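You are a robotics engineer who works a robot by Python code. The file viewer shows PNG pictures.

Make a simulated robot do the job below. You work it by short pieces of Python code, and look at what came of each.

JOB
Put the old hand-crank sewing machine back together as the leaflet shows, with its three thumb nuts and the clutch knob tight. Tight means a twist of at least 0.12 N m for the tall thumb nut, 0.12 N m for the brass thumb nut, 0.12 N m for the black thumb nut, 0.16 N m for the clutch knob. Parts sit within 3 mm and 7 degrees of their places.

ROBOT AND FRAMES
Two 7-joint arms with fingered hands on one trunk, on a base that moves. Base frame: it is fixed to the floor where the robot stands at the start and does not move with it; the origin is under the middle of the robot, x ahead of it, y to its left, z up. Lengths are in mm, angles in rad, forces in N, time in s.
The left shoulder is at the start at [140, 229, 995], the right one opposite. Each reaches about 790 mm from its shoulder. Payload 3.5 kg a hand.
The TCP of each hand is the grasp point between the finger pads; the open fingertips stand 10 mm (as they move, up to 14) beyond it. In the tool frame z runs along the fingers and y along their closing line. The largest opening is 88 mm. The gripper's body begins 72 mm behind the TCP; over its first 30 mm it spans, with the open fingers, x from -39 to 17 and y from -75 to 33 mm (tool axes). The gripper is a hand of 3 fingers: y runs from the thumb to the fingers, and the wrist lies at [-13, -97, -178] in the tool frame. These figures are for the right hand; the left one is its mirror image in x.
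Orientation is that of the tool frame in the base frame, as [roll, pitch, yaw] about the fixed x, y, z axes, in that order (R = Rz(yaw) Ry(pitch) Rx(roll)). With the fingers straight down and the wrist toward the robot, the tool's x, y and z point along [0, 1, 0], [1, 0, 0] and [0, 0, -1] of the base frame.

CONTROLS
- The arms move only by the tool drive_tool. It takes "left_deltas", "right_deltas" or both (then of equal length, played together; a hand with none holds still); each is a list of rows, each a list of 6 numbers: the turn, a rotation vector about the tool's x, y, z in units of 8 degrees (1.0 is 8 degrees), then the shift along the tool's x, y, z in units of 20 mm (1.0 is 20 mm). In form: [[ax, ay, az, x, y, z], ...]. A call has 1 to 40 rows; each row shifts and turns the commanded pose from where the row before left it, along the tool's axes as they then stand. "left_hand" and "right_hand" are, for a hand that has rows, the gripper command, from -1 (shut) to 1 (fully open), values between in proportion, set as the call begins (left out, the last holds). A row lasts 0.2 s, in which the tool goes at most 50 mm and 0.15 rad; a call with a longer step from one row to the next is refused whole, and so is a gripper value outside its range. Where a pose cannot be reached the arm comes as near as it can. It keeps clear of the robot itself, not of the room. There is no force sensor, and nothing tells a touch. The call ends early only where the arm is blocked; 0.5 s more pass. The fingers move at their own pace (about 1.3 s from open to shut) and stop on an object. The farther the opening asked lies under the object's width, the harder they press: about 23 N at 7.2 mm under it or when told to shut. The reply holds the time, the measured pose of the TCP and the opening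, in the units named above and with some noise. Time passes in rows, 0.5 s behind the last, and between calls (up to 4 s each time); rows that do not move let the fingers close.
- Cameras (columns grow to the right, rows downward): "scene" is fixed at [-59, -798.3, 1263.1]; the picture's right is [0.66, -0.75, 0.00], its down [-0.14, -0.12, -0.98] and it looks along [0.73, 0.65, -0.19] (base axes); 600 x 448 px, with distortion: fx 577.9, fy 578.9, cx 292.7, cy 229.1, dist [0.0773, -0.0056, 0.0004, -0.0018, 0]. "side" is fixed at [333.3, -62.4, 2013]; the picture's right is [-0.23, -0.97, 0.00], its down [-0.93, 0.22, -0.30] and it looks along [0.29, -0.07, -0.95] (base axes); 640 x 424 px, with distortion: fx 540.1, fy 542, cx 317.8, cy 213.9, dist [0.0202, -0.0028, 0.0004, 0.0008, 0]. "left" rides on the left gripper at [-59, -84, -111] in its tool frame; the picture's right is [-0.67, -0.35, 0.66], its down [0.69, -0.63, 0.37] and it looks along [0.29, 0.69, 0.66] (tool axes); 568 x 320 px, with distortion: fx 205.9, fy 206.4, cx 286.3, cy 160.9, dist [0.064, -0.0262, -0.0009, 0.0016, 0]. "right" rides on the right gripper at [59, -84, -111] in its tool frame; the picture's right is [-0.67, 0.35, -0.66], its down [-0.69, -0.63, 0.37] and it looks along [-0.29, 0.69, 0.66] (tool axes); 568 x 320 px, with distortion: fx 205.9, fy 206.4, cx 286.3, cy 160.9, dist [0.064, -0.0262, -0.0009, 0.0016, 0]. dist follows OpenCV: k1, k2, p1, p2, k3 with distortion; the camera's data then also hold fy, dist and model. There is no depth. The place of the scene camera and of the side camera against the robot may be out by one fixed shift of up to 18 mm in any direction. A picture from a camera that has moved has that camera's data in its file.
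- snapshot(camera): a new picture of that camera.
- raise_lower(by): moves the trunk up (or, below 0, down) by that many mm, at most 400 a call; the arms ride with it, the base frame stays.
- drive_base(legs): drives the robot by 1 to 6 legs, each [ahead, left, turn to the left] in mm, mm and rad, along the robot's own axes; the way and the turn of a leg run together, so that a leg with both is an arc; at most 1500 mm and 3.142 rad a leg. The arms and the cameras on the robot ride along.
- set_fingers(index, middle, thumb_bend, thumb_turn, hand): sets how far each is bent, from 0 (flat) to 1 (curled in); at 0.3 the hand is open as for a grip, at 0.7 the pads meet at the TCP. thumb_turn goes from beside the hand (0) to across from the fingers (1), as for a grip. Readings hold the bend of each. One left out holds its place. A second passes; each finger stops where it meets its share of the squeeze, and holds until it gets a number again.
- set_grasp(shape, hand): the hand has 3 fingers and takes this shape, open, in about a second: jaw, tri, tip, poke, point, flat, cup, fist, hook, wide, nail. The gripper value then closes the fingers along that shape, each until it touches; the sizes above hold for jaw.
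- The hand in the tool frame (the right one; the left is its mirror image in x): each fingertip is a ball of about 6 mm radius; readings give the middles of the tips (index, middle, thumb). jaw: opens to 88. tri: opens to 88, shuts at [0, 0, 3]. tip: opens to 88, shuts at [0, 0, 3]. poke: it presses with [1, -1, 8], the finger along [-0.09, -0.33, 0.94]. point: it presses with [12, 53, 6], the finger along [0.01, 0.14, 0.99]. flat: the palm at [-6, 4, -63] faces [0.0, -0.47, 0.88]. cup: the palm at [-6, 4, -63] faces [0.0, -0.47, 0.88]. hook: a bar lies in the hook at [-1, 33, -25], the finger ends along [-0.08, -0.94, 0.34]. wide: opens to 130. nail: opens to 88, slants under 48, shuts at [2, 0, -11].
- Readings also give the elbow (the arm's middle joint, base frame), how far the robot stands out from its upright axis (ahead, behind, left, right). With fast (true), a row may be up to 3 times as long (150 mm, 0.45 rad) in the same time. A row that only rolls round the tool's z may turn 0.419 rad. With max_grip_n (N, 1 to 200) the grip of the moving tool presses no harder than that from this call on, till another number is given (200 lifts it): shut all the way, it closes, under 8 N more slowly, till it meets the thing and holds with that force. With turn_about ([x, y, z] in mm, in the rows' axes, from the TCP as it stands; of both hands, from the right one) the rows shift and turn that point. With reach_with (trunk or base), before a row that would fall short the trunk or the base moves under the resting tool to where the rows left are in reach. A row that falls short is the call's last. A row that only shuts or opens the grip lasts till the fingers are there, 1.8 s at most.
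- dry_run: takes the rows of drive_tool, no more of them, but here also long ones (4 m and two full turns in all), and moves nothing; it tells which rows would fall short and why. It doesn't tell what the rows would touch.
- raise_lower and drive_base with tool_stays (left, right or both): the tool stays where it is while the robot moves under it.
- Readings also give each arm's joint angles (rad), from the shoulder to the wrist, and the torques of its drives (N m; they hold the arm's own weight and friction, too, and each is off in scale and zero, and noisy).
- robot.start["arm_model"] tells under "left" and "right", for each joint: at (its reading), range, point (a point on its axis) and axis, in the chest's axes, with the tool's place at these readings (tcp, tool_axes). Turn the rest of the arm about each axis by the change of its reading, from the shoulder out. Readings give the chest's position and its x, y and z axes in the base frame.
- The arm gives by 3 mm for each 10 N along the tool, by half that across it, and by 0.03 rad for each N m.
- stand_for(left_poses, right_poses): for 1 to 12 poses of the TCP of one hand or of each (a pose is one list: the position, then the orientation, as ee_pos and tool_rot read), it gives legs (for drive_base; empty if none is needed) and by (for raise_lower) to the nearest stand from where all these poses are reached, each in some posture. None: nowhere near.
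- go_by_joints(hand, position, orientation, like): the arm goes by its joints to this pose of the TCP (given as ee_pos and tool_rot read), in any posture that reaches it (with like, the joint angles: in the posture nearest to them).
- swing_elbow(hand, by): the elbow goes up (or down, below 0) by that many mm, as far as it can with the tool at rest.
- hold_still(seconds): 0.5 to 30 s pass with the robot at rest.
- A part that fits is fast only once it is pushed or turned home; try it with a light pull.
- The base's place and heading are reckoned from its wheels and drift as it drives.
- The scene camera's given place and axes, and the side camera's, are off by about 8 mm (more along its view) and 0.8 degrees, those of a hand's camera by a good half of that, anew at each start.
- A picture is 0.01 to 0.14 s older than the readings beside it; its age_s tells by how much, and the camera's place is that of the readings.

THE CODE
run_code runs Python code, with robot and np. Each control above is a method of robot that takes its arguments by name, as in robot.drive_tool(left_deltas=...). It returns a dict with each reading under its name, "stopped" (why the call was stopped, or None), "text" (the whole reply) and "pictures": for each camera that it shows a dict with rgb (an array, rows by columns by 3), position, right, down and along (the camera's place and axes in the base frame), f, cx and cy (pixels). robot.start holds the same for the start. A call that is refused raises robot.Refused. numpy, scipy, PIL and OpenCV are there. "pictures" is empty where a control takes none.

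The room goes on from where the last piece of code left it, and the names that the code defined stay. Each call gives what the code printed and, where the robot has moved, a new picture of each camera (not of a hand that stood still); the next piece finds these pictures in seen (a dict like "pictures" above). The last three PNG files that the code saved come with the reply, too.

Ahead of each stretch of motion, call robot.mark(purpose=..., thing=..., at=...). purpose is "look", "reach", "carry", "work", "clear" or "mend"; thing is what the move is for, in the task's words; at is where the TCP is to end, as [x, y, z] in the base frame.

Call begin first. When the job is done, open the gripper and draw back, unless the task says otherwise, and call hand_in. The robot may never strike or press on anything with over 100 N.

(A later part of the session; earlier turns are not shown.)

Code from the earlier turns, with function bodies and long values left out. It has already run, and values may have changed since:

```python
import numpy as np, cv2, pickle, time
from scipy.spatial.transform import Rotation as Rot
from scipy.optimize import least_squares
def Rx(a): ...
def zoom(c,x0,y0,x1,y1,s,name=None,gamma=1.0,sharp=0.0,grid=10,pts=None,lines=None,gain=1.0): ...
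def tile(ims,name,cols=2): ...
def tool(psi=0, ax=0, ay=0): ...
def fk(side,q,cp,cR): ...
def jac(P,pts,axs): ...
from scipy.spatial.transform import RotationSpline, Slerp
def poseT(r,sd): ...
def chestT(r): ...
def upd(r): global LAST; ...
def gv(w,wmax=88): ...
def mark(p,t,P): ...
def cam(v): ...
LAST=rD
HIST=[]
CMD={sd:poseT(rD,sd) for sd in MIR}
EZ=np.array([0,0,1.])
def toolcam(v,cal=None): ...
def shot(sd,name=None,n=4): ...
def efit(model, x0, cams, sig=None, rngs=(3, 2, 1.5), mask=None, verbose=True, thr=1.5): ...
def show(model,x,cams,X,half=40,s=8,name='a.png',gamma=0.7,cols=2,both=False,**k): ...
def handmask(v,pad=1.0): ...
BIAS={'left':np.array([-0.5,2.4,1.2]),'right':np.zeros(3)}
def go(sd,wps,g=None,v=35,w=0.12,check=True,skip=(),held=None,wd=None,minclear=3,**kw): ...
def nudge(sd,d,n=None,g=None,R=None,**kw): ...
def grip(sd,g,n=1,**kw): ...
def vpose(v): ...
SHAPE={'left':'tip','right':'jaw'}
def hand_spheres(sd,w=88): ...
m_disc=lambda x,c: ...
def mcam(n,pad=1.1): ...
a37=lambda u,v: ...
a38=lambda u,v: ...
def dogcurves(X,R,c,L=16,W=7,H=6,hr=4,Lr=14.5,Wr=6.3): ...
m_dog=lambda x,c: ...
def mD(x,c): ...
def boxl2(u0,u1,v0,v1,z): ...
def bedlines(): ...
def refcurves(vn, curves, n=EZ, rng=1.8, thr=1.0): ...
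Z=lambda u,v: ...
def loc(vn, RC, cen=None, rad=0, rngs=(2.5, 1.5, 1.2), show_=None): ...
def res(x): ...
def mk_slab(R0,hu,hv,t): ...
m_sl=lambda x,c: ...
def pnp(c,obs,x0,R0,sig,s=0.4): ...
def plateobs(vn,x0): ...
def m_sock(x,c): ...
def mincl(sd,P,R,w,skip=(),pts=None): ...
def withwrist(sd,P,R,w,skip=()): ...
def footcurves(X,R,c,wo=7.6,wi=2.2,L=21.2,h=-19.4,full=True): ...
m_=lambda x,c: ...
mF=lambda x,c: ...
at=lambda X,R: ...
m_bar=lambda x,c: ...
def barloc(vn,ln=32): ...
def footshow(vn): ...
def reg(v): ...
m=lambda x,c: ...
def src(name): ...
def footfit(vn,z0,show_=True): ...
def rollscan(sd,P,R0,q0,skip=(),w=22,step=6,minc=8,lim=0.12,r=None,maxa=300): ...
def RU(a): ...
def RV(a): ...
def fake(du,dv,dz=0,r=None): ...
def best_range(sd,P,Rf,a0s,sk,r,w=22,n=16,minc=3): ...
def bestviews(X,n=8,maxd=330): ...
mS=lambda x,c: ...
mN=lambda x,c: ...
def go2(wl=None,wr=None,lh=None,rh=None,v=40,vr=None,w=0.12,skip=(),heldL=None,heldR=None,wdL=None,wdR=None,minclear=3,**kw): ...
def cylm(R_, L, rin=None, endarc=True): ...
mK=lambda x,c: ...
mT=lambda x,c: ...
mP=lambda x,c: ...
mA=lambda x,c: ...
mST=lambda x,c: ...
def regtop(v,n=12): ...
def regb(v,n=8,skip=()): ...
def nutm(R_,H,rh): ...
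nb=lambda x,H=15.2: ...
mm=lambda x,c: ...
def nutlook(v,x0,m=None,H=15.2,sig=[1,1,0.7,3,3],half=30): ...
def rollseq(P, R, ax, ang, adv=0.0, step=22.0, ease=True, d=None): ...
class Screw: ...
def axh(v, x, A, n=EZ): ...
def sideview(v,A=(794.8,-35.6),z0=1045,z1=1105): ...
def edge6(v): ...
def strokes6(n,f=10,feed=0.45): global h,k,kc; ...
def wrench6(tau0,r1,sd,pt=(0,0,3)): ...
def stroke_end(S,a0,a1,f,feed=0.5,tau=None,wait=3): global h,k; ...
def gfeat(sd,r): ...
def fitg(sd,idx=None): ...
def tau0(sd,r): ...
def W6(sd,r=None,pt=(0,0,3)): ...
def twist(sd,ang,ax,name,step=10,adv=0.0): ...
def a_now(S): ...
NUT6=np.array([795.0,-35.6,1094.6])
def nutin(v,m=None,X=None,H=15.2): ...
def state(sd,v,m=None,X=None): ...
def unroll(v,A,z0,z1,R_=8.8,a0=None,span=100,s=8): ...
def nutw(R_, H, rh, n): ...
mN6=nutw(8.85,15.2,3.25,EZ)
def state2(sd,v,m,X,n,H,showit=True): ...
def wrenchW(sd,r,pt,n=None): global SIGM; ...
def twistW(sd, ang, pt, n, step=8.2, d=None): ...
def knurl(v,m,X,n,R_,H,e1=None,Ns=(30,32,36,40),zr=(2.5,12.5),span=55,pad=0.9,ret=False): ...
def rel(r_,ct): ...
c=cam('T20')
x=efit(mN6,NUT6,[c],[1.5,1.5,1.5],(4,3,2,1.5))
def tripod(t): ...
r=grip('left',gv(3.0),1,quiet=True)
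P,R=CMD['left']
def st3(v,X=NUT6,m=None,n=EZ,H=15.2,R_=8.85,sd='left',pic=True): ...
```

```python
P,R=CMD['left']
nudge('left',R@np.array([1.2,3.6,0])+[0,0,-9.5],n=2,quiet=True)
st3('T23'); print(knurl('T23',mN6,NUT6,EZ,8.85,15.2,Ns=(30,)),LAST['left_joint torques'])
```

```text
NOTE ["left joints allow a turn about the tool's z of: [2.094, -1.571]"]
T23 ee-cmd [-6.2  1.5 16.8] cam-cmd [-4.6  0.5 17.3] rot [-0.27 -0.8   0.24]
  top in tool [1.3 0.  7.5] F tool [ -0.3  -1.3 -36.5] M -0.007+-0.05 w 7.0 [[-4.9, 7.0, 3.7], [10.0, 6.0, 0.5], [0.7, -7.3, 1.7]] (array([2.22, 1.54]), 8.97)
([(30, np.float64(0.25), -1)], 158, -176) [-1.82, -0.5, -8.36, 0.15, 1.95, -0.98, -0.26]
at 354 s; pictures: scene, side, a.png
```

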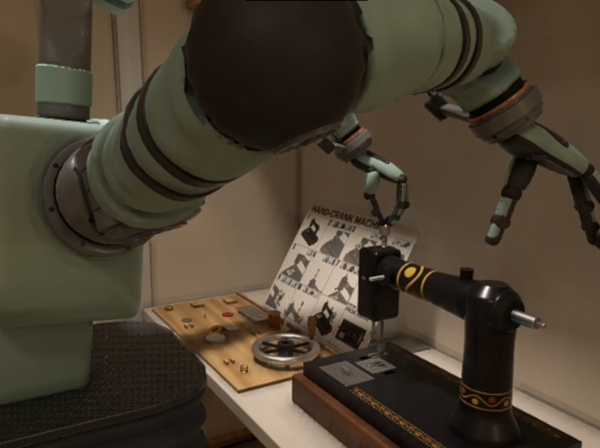

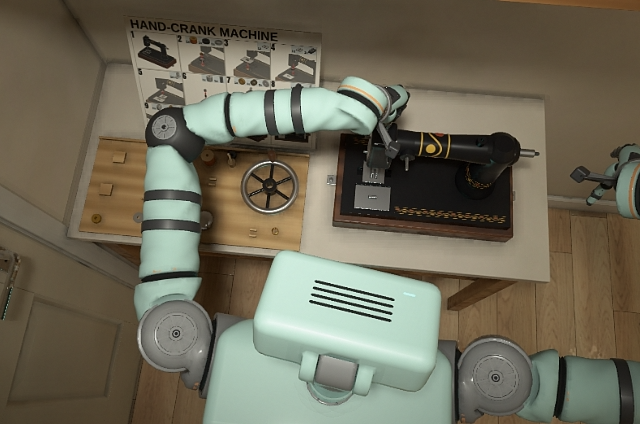

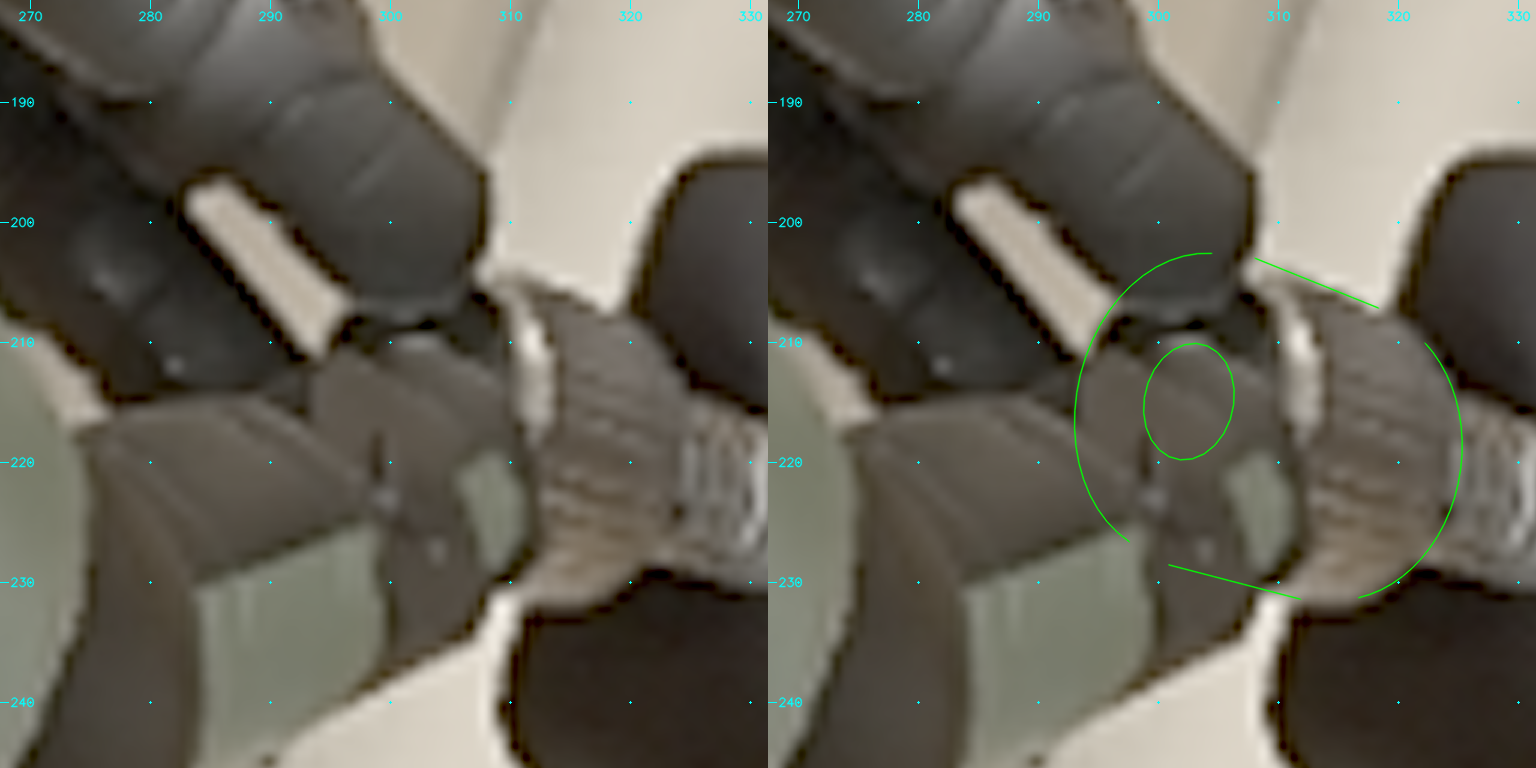

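```python
def avgw(sd,pt,n,k=5):
    W=[wrenchW(sd,LAST,pt,n)]
    for i in range(k-1): W.append(wrenchW(sd,upd(robot.hold_still(seconds=0.5)),pt,n))
    W=np.array(W); R=poseT(LAST,sd)[1]; m=W[:,3:]@n
    print('  avg F tool',(R.T@W[:,:3].mean(0)).round(1),'M %.3f +- %.3f'%(m.mean(),SIGM/k**.5),m.round(2)); return W.mean(0)
P,R=CMD['left']
r=nudge('left',R@np.array([0.5,1.2,0])+[0,0,-10.5],n=2,quiet=True)
ct,w=st3('T24',pic=False); print(knurl('T24',mN6,NUT6,EZ,8.85,15.2,Ns=(30,)),LAST['left_joint torques'])
if not r['stopped'] and ct[2]>3 and np.hypot(w[0],w[1])<6:
    avgw('left',ct,EZ,4)
    r=twistW('left',16,[1.6,0.6,0],-EZ)
    ct,w=st3('T25'); print(knurl('T25',mN6,NUT6,EZ,8.85,15.2,Ns=(30,)),LAST['left_joint torques'])
    avgw('left',ct,EZ,4)
```

```text
NOTE ["left joints allow a turn about the tool's z of: [1.92, -1.571]", 'stopped in row 2 (left hand): the arm was blocked; the commanded pose is now the measured one']
left P [ 796.7  -38.  1104.1] err [-4.   0.2 30. ] rot [-0.3 -0.8  0.3] w 4.7 q [ 1.69  0.6  -1.13  1.69  1.63 -1.54  1.36] elb [ 665.  312. 1236.] stop stopped in row 2 (left hand): the arm was blocked; the commanded pose is now the measured one
STOPPED stopped in row 2 (left hand): the arm was blocked; the commanded pose is now the measured one
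T24 ee-cmd [0. 0. 0.] cam-cmd [-1.   0.2 -1.1] rot [ 0.08 -0.01 -0.06]
  top in tool [ 1.4 -2.6  8.6] F tool [ -2.3  -5.8 -10.4] M 0.043+-0.05 w 4.7 [[-5.6, 4.1, 3.4], [9.1, 5.5, 1.4], [1.1, -8.9, 1.2]] (array([ 2.22, -0.1 ]), 8.87)
([(30, np.float64(0.18), 47)], 183, -175) [9.11, 3.95, 2.34, -2.21, -0.66, -0.47, -0.17]
at 355 s; pictures: scene, side
```

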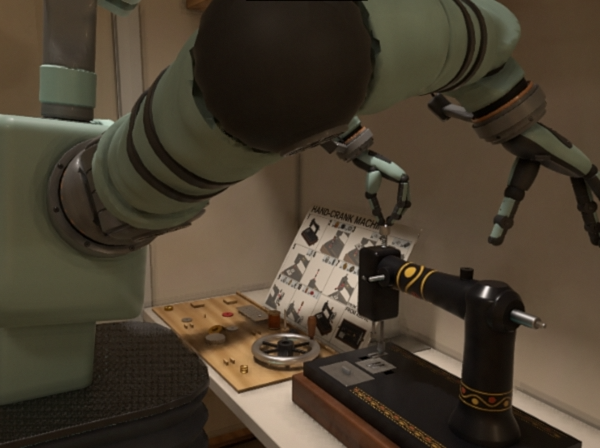

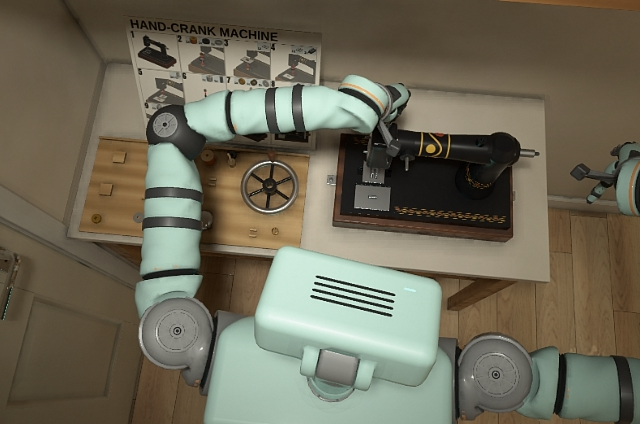

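```python
ct,w=st3('T25'); avgw('left',ct,EZ,3); print(LAST['left_fingertips'],LAST['left_bend'])
print(HIST[-3].get('text','')[:1500])
```

```text
T25 ee-cmd [0. 0. 0.] cam-cmd [-1.   0.2 -1.1] rot [ 0.08 -0.01 -0.06]
  top in tool [ 1.4 -2.6  8.7] F tool [ -2.3  -5.8 -10.4] M 0.043+-0.05 w 4.7 [[-5.6, 4.1, 3.4], [9.1, 5.5, 1.4], [1.1, -8.9, 1.2]] (array([ 2.22, -0.1 ]), 8.87)
  avg F tool [ -1.5  -6.2 -10.4] M 0.051 +- 0.029 [0.04 0.07 0.04]
[[-4.8, 4.9, 2.1], [9.2, 6.2, 1.2], [1.2, -9.2, 2.3]] [0.71, 0.71, 0.68, 1.0]
clock: 354.9
left_ee_pos: [740.9, -295.3, 1104.1]
left_tool_rot: [3.127, -0.003, 0.634]
left_width: 4.7
left_shape: jaw
left_bend: [0.71, 0.71, 0.67, 1.0]
left_fingertips: [[-5.6, 4.1, 3.4], [9.1, 5.5, 1.4], [1.1, -8.9, 1.2]]
left_joint angles: [1.691, 0.599, -1.129, 1.693, 1.63, -1.541, 1.361]
left_joint torques: [9.11, 3.95, 2.34, -2.21, -0.66, -0.47, -0.17]
left_elbow: [730.4, 78.3, 1235.7]
right_ee_pos: [527.5, -606.3, 1151.0]
right_tool_rot: [-3.141, -0.007, 0.718]
right_width: 87.4
right_shape: jaw
right_bend: [0.3, 0.3, 0.3, 0.97]
right_fingertips: [[4.5, 49.2, 2.3], [-9.2, 50.0, 3.4], [0.0, -50.0, 1.3]]
right_joint angles: [1.829, 2.009, -1.456, 2.182, -2.21, 1.597, -2.51]
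right_joint torques: [4.97, 0.62, 6.11, -2.2, -0.39, -0.11, -0.1]
right_elbow: [173.1, -570.1, 1295.1]
left joints allow a turn about the tool's z of: [1.92, -1.571]
trunk travel left (down, up): [-262.0, 192.0]
robot x, y, heading: [297.1, -65.0, -0.355]
stands out: [538.0, 262.0, 336.0, 597.0]
chest position: [298.1, -66.1, 1185.9]
chest axes: [[0.9332, -0.345, -0.1004], [0.3469, 0.9379, 0.0009], [0.0938, -0.0357, 0.9949]]
stopped in row 2 (left hand): the arm was blocked; the commanded pose is now the measured one
at 356 s; pictures: scene, side, a.png
```

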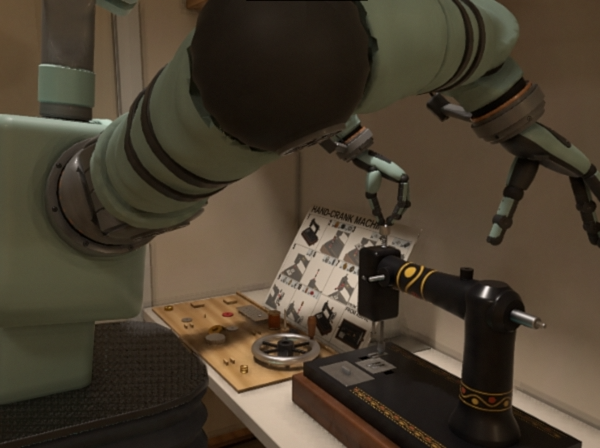

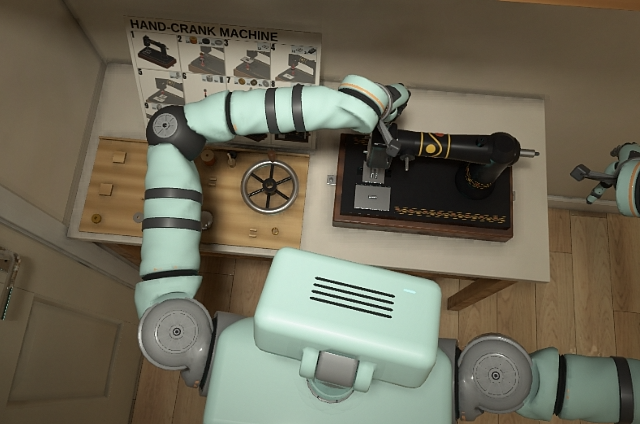

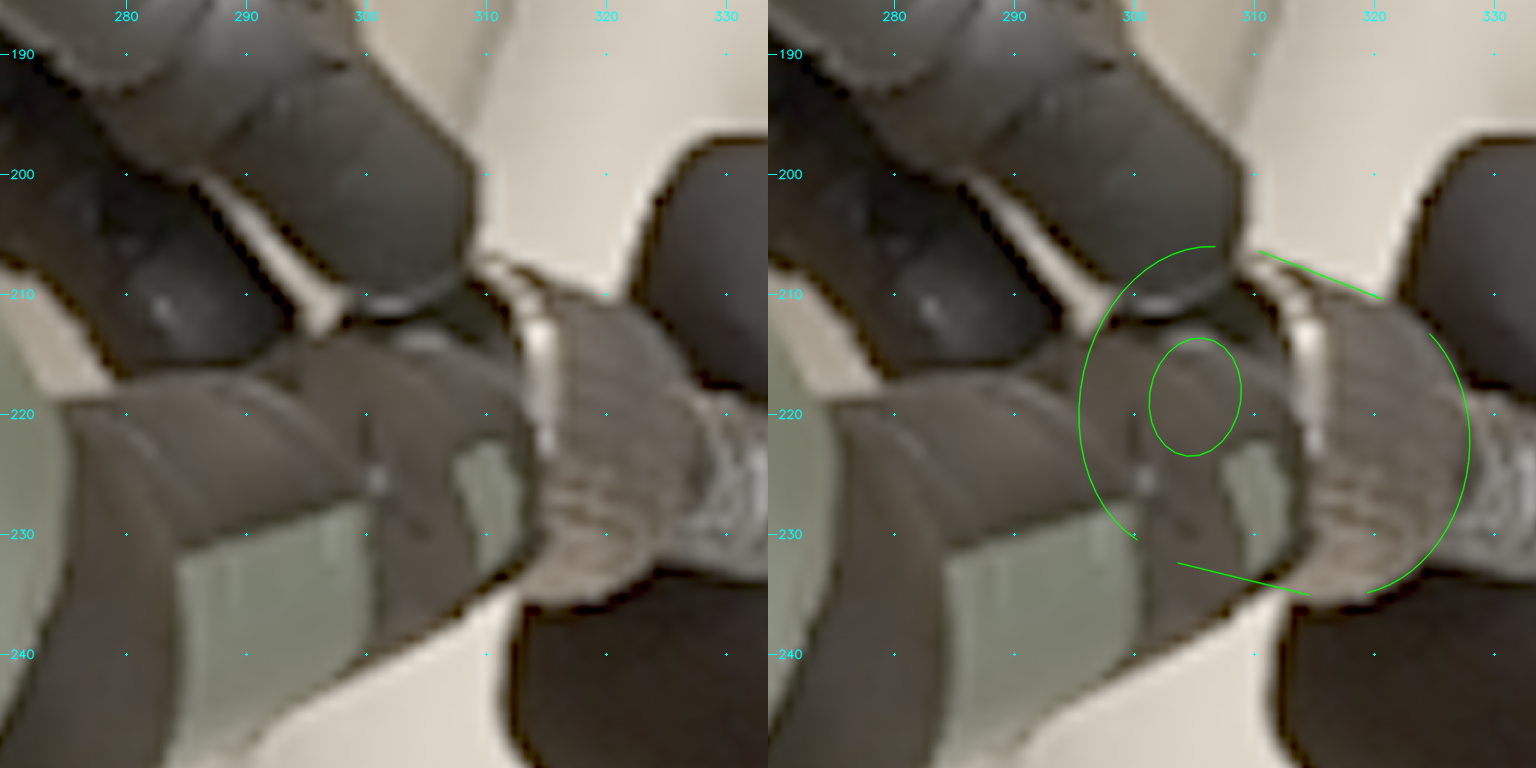

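```python
P,R=CMD['left']
r=nudge('left',R@np.array([0.3,-0.5,0])+[0,0,-13],n=2,quiet=True)
ct,w=st3('T26',pic=False); print(knurl('T26',mN6,NUT6,EZ,8.85,15.2,Ns=(30,)),LAST['left_joint torques'])
if not r['stopped'] and ct[2]>3 and np.hypot(w[0],w[1])<5:
    avgw('left',ct,EZ,3)
    r=twistW('left',16,[1.6,0.3,0],-EZ)
    ct,w=st3('T27'); print(knurl('T27',mN6,NUT6,EZ,8.85,15.2,Ns=(30,)),LAST['left_joint torques'])
    avgw('left',ct,EZ,3)
```

```text
NOTE ["left joints allow a turn about the tool's z of: [1.92, -1.571]"]
T26 ee-cmd [-2.5 -1.2 11.9] cam-cmd [-2.9  1.2 12.3] rot [-0.18 -0.27  0.09]
  top in tool [ 1.7 -0.9  8.6] F tool [  1.4  -6.6 -34.2] M -0.015+-0.05 w 5.8 [[-5.2, 6.2, 3.1], [8.7, 6.0, 1.0], [0.5, -8.1, 2.0]] (array([1.67, 0.65]), 8.83)
([(30, np.float64(0.2), 34)], 175, -175) [-0.35, -0.79, -6.75, -0.42, 1.23, -0.39, -0.12]
at 357 s; pictures: scene, side
```

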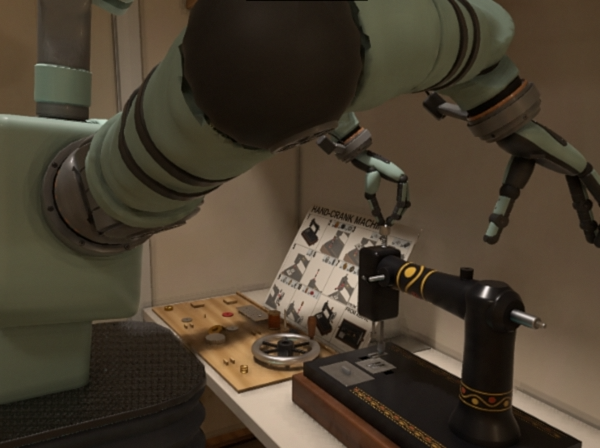

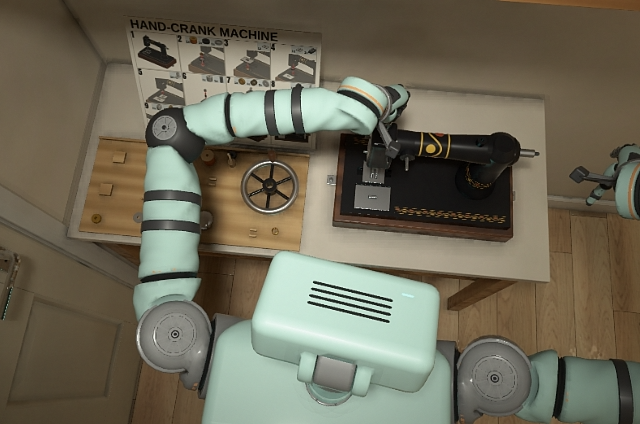

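```python
P,R=CMD['left']
r=nudge('left',R@np.array([0.5,-3.0,0])+[0,0,-2.5],n=1,quiet=True)
ct,w=st3('T26',pic=False); print(knurl('T26',mN6,NUT6,EZ,8.85,15.2,Ns=(30,)),LAST['left_joint torques'])
if not r['stopped'] and ct[2]>3 and np.hypot(w[0],w[1])<5:
    avgw('left',ct,EZ,3)
    r=twistW('left',16,[1.6,0.3,0],-EZ)
    ct,w=st3('T27'); print(knurl('T27',mN6,NUT6,EZ,8.85,15.2,Ns=(30,)),LAST['left_joint torques'])
    avgw('left',ct,EZ,3)
```

```text
NOTE ["left joints allow a turn about the tool's z of: [2.094, -1.571]"]
T26 ee-cmd [-0.2 -1.4 13.7] cam-cmd [-0.8 -0.5 13.8] rot [-0.31 -0.51  0.05]
  top in tool [ 2.3 -0.   7.6] F tool [ -0.6  -3.  -40.4] M 0.072+-0.05 w 6.0 [[-4.6, 6.6, 2.5], [8.7, 6.0, 1.0], [1.6, -6.9, 2.3]] (array([1.83, 1.38]), 8.28)
([(30, np.float64(0.2), 32)], 155, -176) [-4.06, -0.99, -9.58, -0.08, 1.98, -1.04, -0.32]
  avg F tool [ -0.9  -3.2 -39. ] M 0.115 +- 0.029 [0.07 0.18 0.09]
NOTE ["left joints allow a turn about the tool's z of: [1.745, -1.92]"]
T27 ee-cmd [-0.9 -0.9 13.2] cam-cmd [-2.8  0.1 13.5] rot [-0.64 -0.43  0.24]
  top in tool [2.1 1.4 7.6] F tool [ -0.3  -4.3 -38.7] M 0.170+-0.05 w 5.4 [[-4.7, 8.8, 3.1], [9.5, 3.3, 1.3], [-1.3, -5.7, 0.3]] (array([1.02, 2.49]), 8.52)
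([(30, np.float64(0.22), 30)], 142, 168) [-2.84, -0.56, -9.12, -0.47, 1.0, -1.65, -0.38]
  avg F tool [ -0.3  -4.2 -38.5] M 0.199 +- 0.029 [0.17 0.21 0.22]
at 360 s; pictures: scene, left, side, a.png
```

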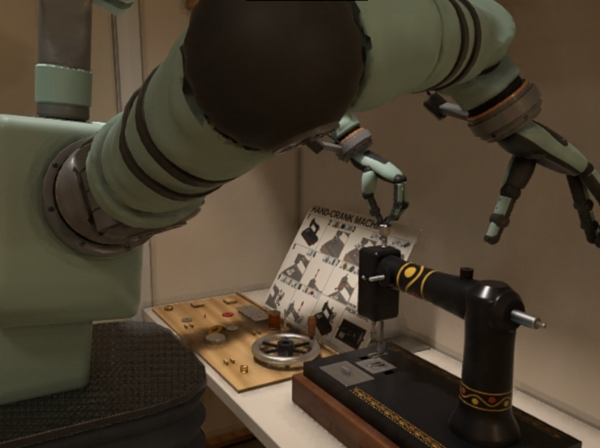

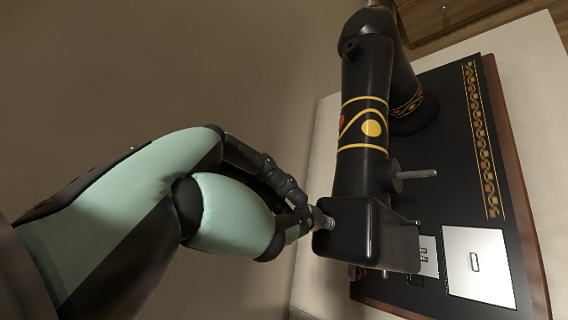

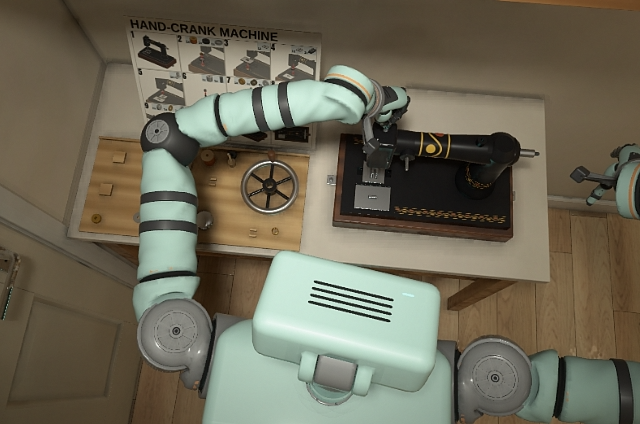

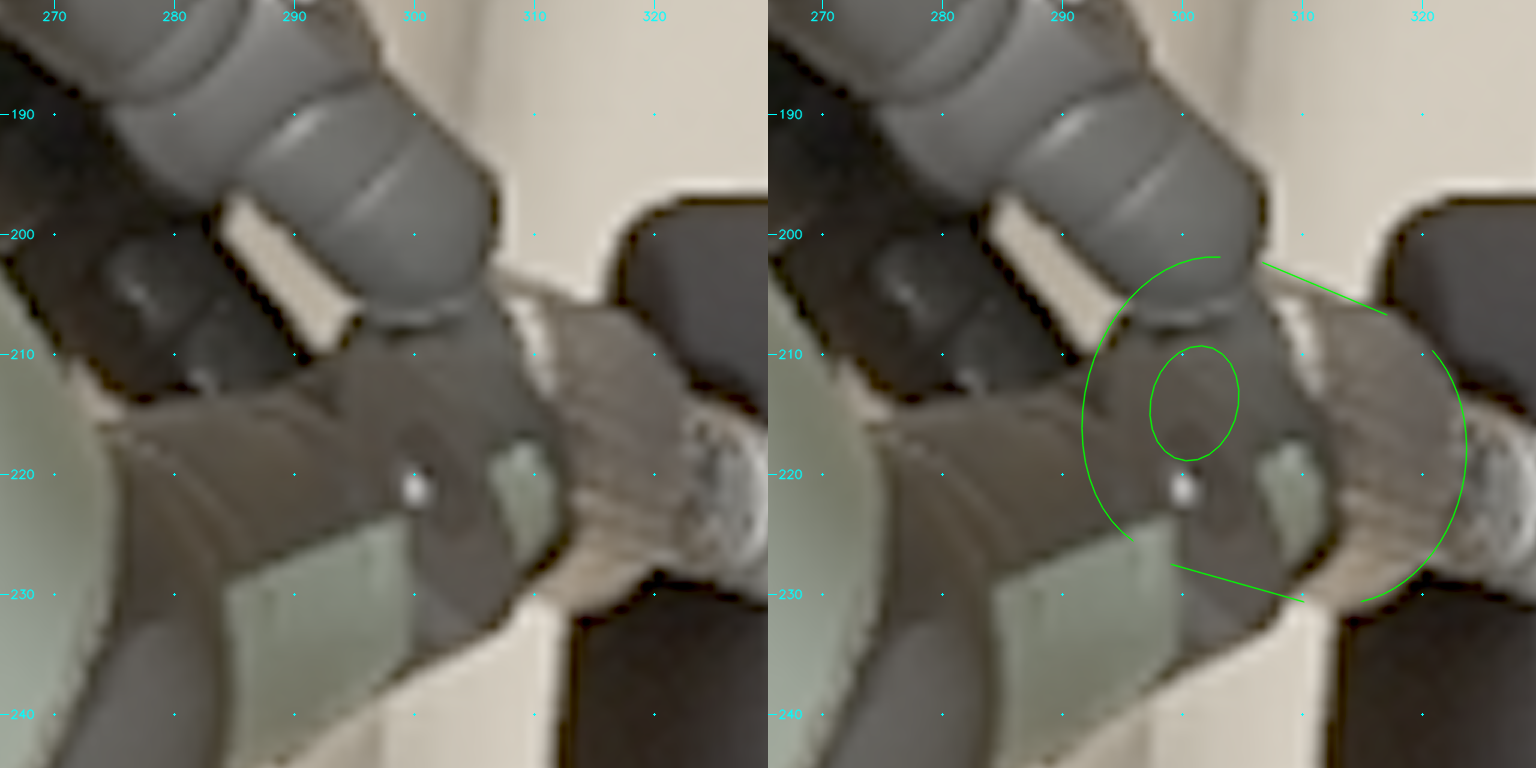

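```python
r=twistW('left',16,[1.6,0.3,0],-EZ)
ct,w=st3('T28'); print(knurl('T28',mN6,NUT6,EZ,8.85,15.2,Ns=(30,)),LAST['left_joint torques'])
avgw('left',ct,EZ,3)
```

```text
NOTE ["left joints allow a turn about the tool's z of: [1.571, -2.094]"]
T28 ee-cmd [-2.3 -0.1 15. ] cam-cmd [-2.5  0.5 14. ] rot [-0.65 -0.34 -0.05]
  top in tool [2.7 2.2 8.2] F tool [ -1.4  -4.2 -37.7] M 0.247+-0.05 w 6.1 [[-4.7, 8.8, 3.1], [9.5, 3.3, 1.3], [-2.8, -5.6, 1.7]] (array([0.91, 2.22]), 8.65)
([(30, np.float64(0.08), 40)], 136, 152) [-1.97, -0.86, -8.77, -0.8, -0.13, -2.36, -0.45]
  avg F tool [ -1.4  -4.  -37.4] M 0.194 +- 0.028 [0.25 0.18 0.16]
at 362 s; pictures: scene, left, side, a.png
```

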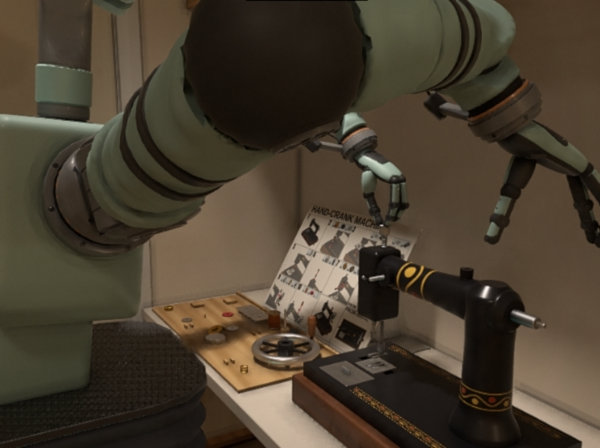

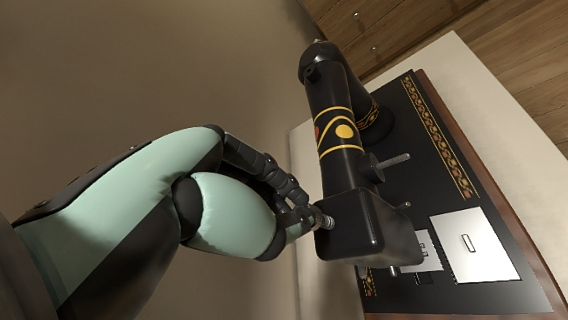

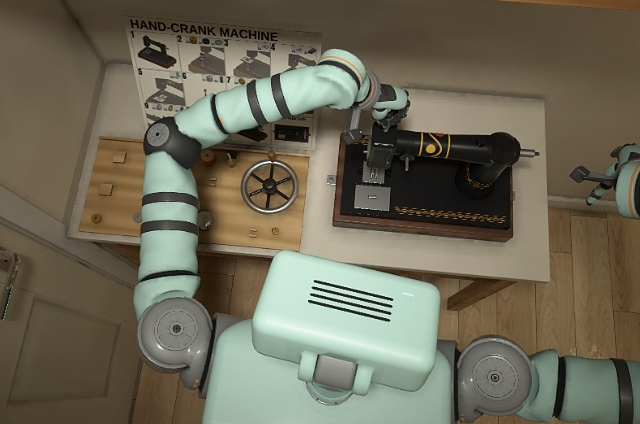

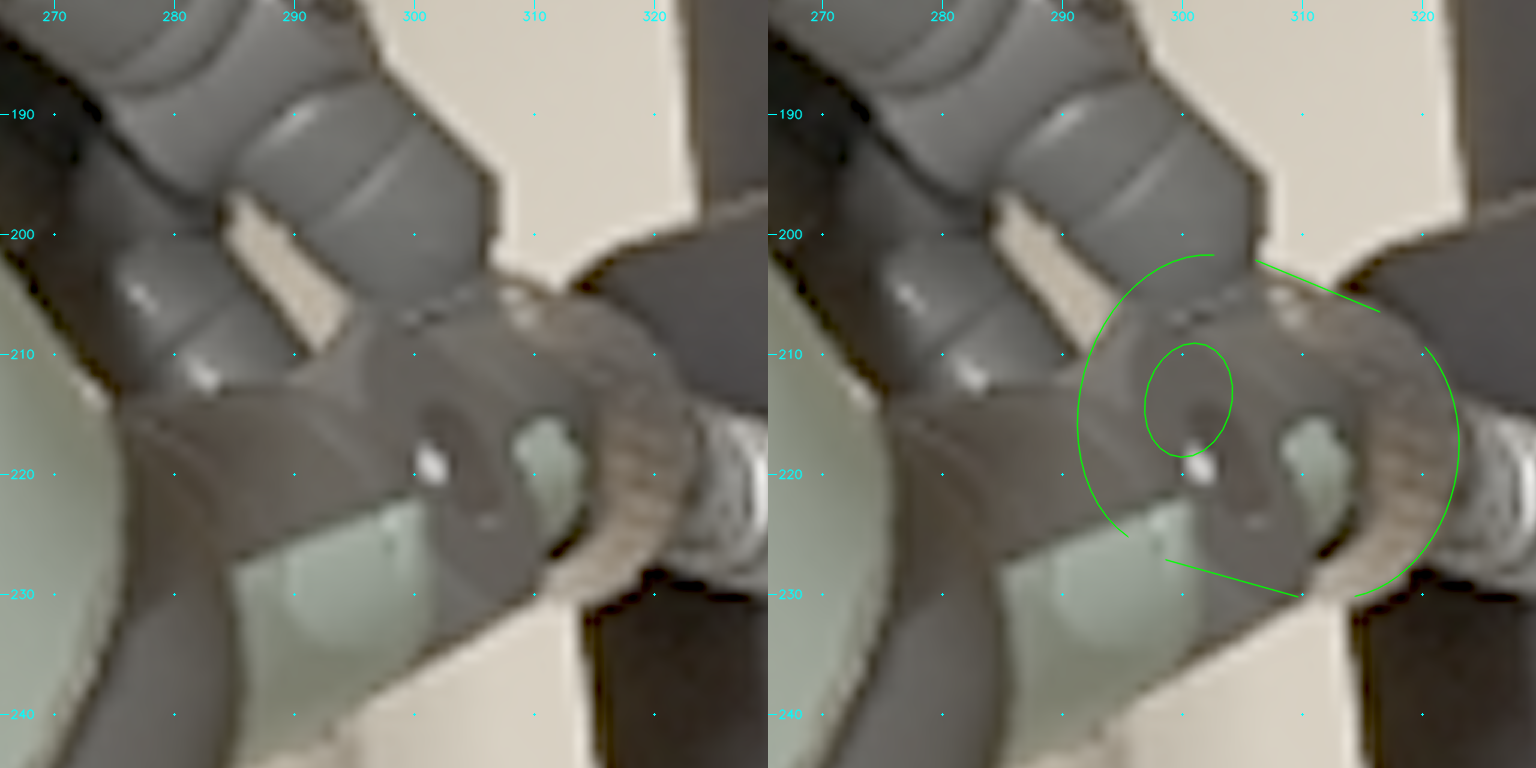

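```python
P,R=CMD['left']
r=twistW('left',15,[2.2,1.5,0],-EZ,d=R@np.array([0.5,-1.5,0])+[0,0,-2])
ct,w=st3('T29'); print(knurl('T29',mN6,NUT6,EZ,8.85,15.2,Ns=(30,)),LAST['left_joint torques'])
avgw('left',ct,EZ,3)
```

```text
NOTE ["left joints allow a turn about the tool's z of: [1.222, -2.443]"]
T29 ee-cmd [-4.2 -0.1 14.2] cam-cmd [-3.  -0.3 13.2] rot [-0.59 -0.55  0.02]
  top in tool [4.3 2.9 6.3] F tool [ -3.7  -2.7 -37.4] M 0.127+-0.05 w 6.7 [[-6.4, 7.6, 2.7], [9.1, 3.0, -1.0], [-1.4, -5.3, 0.4]] (array([0.64, 2.91]), 8.46)
([(30, np.float64(0.13), 4)], 88, 138) [-1.68, 0.96, -8.68, -1.54, -1.53, -2.8, -0.41]
  avg F tool [ -4.2  -3.1 -36.6] M 0.050 +- 0.028 [ 0.13  0.04 -0.02]
at 364 s; pictures: scene, left, side, a.png
```

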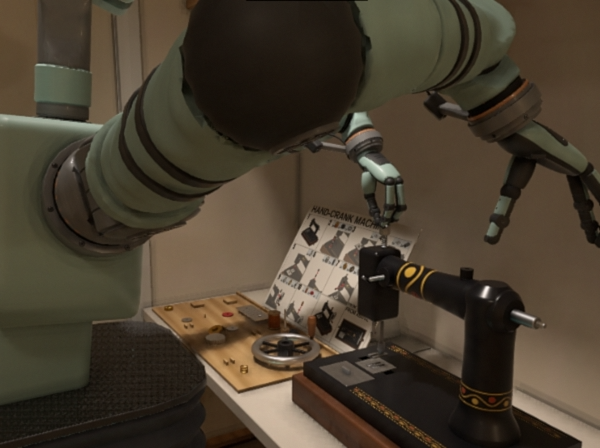

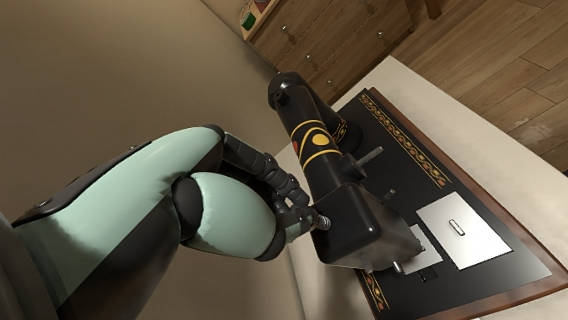

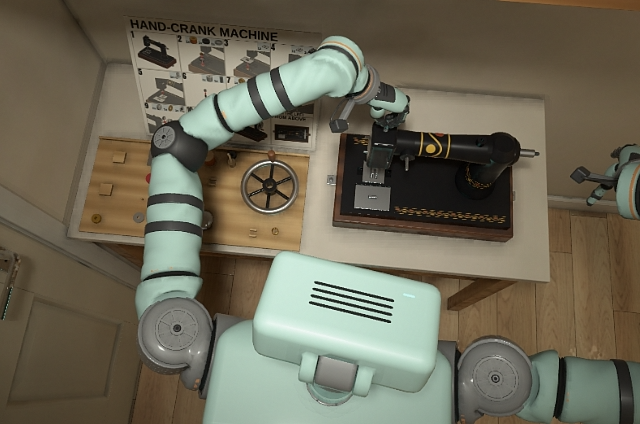

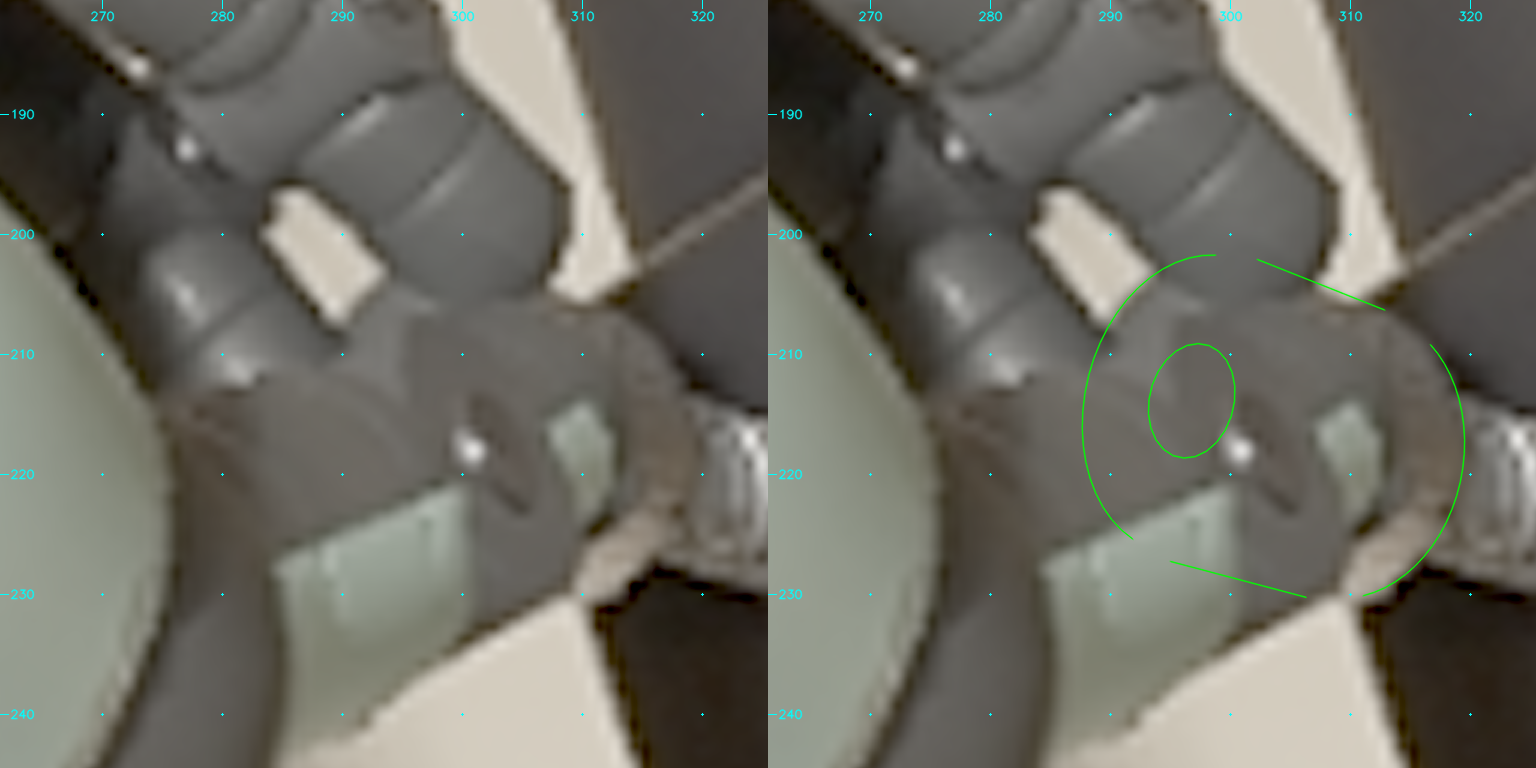

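```python
SGT=np.array([.3,.25,.15,.2,.03,.03,.03]); GS={}
def fitg2(sd):
    H=[h_ for h_ in HIST if sd+'_joint torques' in h_]; F=[gfeat(sd,h_) for h_ in H]; T=np.array([h_[sd+'_joint torques'] for h_ in H])
    A=np.zeros((len(H),7,21))
    for n,f in enumerate(F):
        for j in range(7): A[n,j,3*j:]=f[j][:-1]
    e0=np.array([((h_[sd+'_joint torques']-tau0(sd,h_))/SGT)**2 for h_ in H]).mean(1); ok=e0<3
    for it in range(3):
        def f(x): return np.r_[((x[21:28]*(A[ok]@x[:21])+x[28:]-T[ok])/SGT).ravel(),x[:21]/20,(x[21:28]-1)/0.05,x[28:]/(5*SGT)]
        s=least_squares(f,np.r_[np.zeros(21),np.ones(7),np.zeros(7)]); x=s.x
        E=(x[21:28]*(A@x[:21])+x[28:]-T); ok=((E/SGT)**2).mean(1)<2.5
    C=np.linalg.inv(s.jac.T@s.jac); GS[sd]=x
    print(ok.sum(),'rms',np.sqrt((E[ok]**2).mean(0)).round(3),'scale',x[21:28].round(3),'+-',np.sqrt(np.diag(C))[21:28].round(3),'zero',x[28:].round(2))
def dtau(sd,r):
    x=GS[sd]; f=gfeat(sd,r); g=np.array([f[j][:-1]@x[3*j:21] for j in range(7)])
    return (np.array(r[sd+'_joint torques'])-x[28:])/x[21:28]-g
def wr6(sd,rs,pt,sm=None):
    # wrench on the hand at tool point pt, in tool axes, from several readings at one pose
    As=[];bs=[]
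    q=np.mean([r[sd+'_joint angles'] for r in rs],0)
    for r in rs:
        cp,cR=chestT(r); p,A,pts,axs=fk(sd,q,cp,cR); J=jac(p+A@np.array(pt,float),pts,axs).copy(); J[:3]/=1000
        As.append(-np.c_[J[:3].T@A,J[3:].T@A]/SGT[:,None]); bs.append(dtau(sd,r)/SGT)
    if sm is not None: As.append(np.diag(np.r_[0,0,0,1/np.array(sm,float)])); bs.append(np.zeros(6))
    As=np.vstack(As); bs=np.concatenate(bs); x=np.linalg.lstsq(As,bs,rcond=None)[0]
    return x,np.sqrt(np.diag(np.linalg.inv(As.T@As))),float(np.sqrt(((As@x-bs)**2).mean()))
fitg2('left')
G=[r for r in HIST if r['clock']>349.5]
for r in G: print(r['clock'],end=' ')
print()
def grp(t0,t1): return [r for r in HIST if t0<=r['clock']<=t1]
for nm,t0,t1,pt in [('free',349.9,352,(1.4,1.4,15)),('T22',352.5,353.2,(1,1.4,9)),('T23',353.5,354.2,(1.3,0,7.5)),('T25',354.8,356,(1.4,-2.6,8.6)),('T26a',356.5,357,(1.7,-.9,8.6)),('T26b',357.3,358.7,(2.3,0,7.6)),('T27',359,360.6,(2.1,1.4,7.6)),('T28',361,362.5,(2.7,2.2,8.2)),('T29',363,365,(4.3,2.9,6.3))]:
    g=grp(t0,t1)
    if g: x,s,e=wr6('left',g,pt); print(nm,len(g),'F',x[:3].round(1),'M',x[3:].round(3),'+-',s[3:].round(3),'chi %.1f'%e)
```

```text
95 rms [0.3  0.29 0.15 0.19 0.04 0.04 0.03] scale [0.96 1.   0.98 1.   1.05 1.03 0.98] +- [0.03 0.03 0.03 0.03 0.04 0.04 0.05] zero [ 0.39  0.25  0.07 -0.16  0.   -0.   -0.05]
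351.1 351.9 353.0 353.9 354.9 355.4 355.9 356.8 357.5 358.0 358.5 359.2 359.7 360.2 360.9 361.4 361.9 362.8 363.3 363.9 
free 2 F [ 0.4 -0.3  0.4] M [-0.11 -0.08  0.05] +- [0.18 0.09 0.05] chi 0.5
T22 1 F [  3.4   2.9 -20.2] M [-0.29 -0.27  0.14] +- [0.24 0.12 0.07] chi 0.1
T23 1 F [  0.6  -0.9 -38.4] M [ 0.39 -0.13  0.1 ] +- [0.24 0.12 0.07] chi 0.9
T25 3 F [ -0.4  -7.7 -10.5] M [-0.32 -0.19  0.02] +- [0.14 0.07 0.04] chi 1.8
T26a 1 F [  2.   -5.1 -36.1] M [ 0.57 -0.09  0.1 ] +- [0.24 0.12 0.07] chi 0.7
T26b 3 F [ -0.4  -2.6 -40.9] M [ 0.4  -0.06 -0.07] +- [0.14 0.07 0.04] chi 2.1
T27 3 F [  0.3  -3.5 -40.3] M [ 0.41 -0.09 -0.14] +- [0.15 0.06 0.04] chi 0.8
T28 2 F [ -0.1  -3.7 -38.7] M [ 0.27 -0.25 -0.01] +- [0.18 0.09 0.06] chi 1.7
T29 2 F [ -3.1  -1.7 -38.1] M [ 0.54 -0.18  0.09] +- [0.16 0.13 0.08] chi 1.2
at 364 s; pictures: none, as the robot has not moved
```

```python
mark('reach','tall thumb nut',NUT6+[0,0,-7])
P,R=CMD['left']
r=nudge('left',[0,0,36],n=3,g=gv(30),quiet=True)
r=upd(robot.set_grasp(shape='tip',hand='left')); SHAPE['left']='tip'
shot('left','T30',12); c=cam('T30'); c['mask']=handmask('T30',0.7)
x=efit(mN6,NUT6,[c],[1.5,1.5,1.5],(4,3,2,1.5)); show(mN6,x,[c],x,25,14,'a.png',both=True,gamma=0.6)
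print(knurl('T30',mN6,NUT6,EZ,8.85,15.2,Ns=(28,30,32)),knurl('T19',mN6,NUT6,EZ,8.85,15.2,Ns=(28,30,32)))
```

```text
NOTE ["left joints allow a turn about the tool's z of: [1.047, -2.443]"]
T30 ee-cmd [ 1.2  0.7 -4.6] cam-cmd [ 1.4  0.5 -5.4] rot [ 0.1   0.17 -0.05]
fit [ 794.8   -35.1  1095.03] +- [0.45 0.45 0.87] n 92 med px 0.15
([(28, np.float64(0.18), -136), (30, np.float64(0.3), -32), (32, np.float64(0.29), 53)], 147, 135) ([(28, np.float64(0.18), 6), (30, np.float64(0.24), 24), (32, np.float64(0.23), 63)], 161, -176)
at 366 s; pictures: scene, right, left, side, a.png
```

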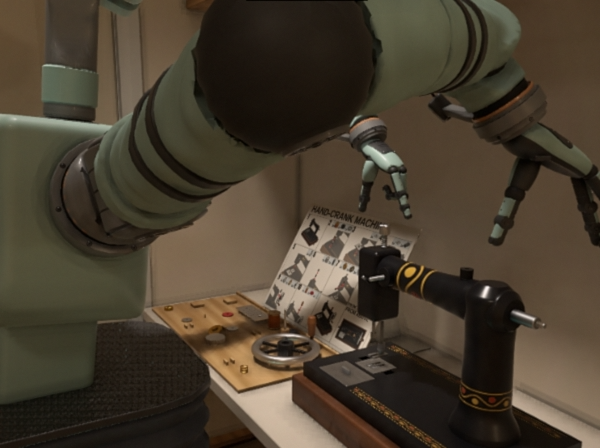

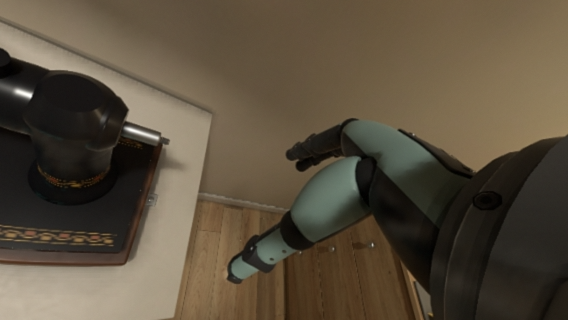

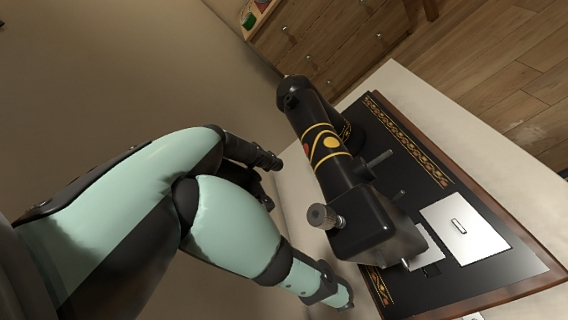

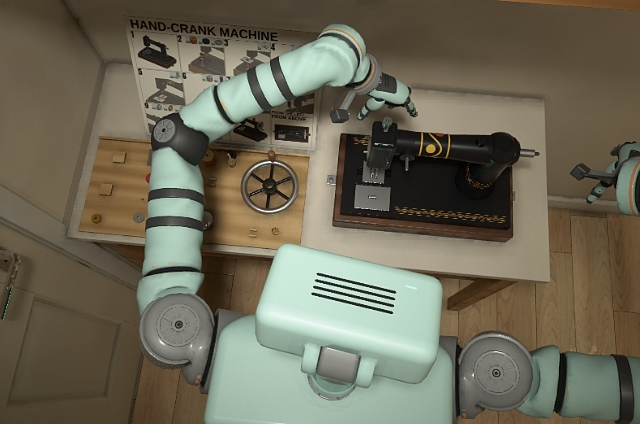

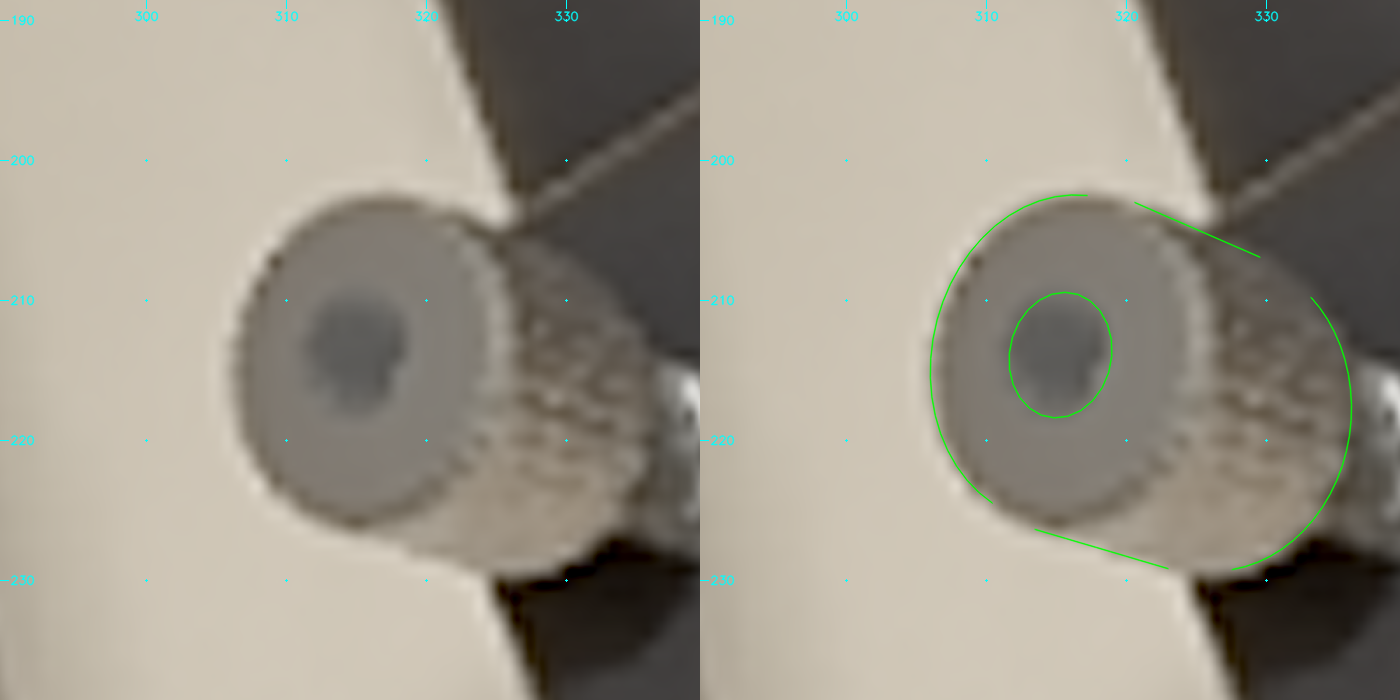

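```python
CMD['left']=(CMD['left'][0]+np.array([3.3,-0.3,-6.3]),CMD['left'][1])
BIAS['left']=np.array([-3.0,1.0,1.4])
Rc=CMD['left'][1]; Rt=tool(-18,0,-82)
Rm=Slerp([0,1],Rot.from_matrix([Rc,Rt]))(0.7).as_matrix()
Cn=NUT6+[0.2,0,-7.0]
r=go('left',[(NUT6+[0,5,16],Rm),(Cn-Rt@np.array([0,0,0.5]),Rt)],g=gv(36),w=0.14,skip=('topstud',),wd=36)
ct,w6=state2('left','T31',mN6,NUT6+[0.3,0,1],EZ,15.2)
print(knurl('T31',mN6,NUT6+[0.3,0,1],EZ,8.85,15.2,Ns=(30,32)))
```

```text
left 14 rows ikerr 0.1 q [ 0.97  0.7  -0.83  1.76  1.7  -0.4   1.12] elbow [ 602.  401. 1056.] | tips/nut6 8@13, fingers/nut6 9@13, upper/chest 10@0, fingers/head 18@13
NOTE ["left joints allow a turn about the tool's z of: [0.0, -1.92]"]
left P [ 797.4  -36.5 1088.7] err [-0.9 -0.3  2.4] rot [-0.2  0.3 -0. ] w 36.0 q [ 0.98  0.7  -0.83  1.77  1.68 -0.4   1.15] elb [ 602.  401. 1055.] stop None
T31 ee-cmd [-0.9 -0.3  2.4] cam-cmd [-2.4 -0.5  2.1] rot [-0.12  0.29 -0.31]
  centre in tool [ 0.1 -2.2 -0.3] F tool [ 0.  -0.   1.9] M axis 0.54 36.0 [[-0.1, 23.0, 2.9], [0.1, -24.2, 2.1]]
([(30, np.float64(0.19), -18), (32, np.float64(0.05), 0)], 326, 106)
at 369 s; pictures: scene, left, side, a.png
```

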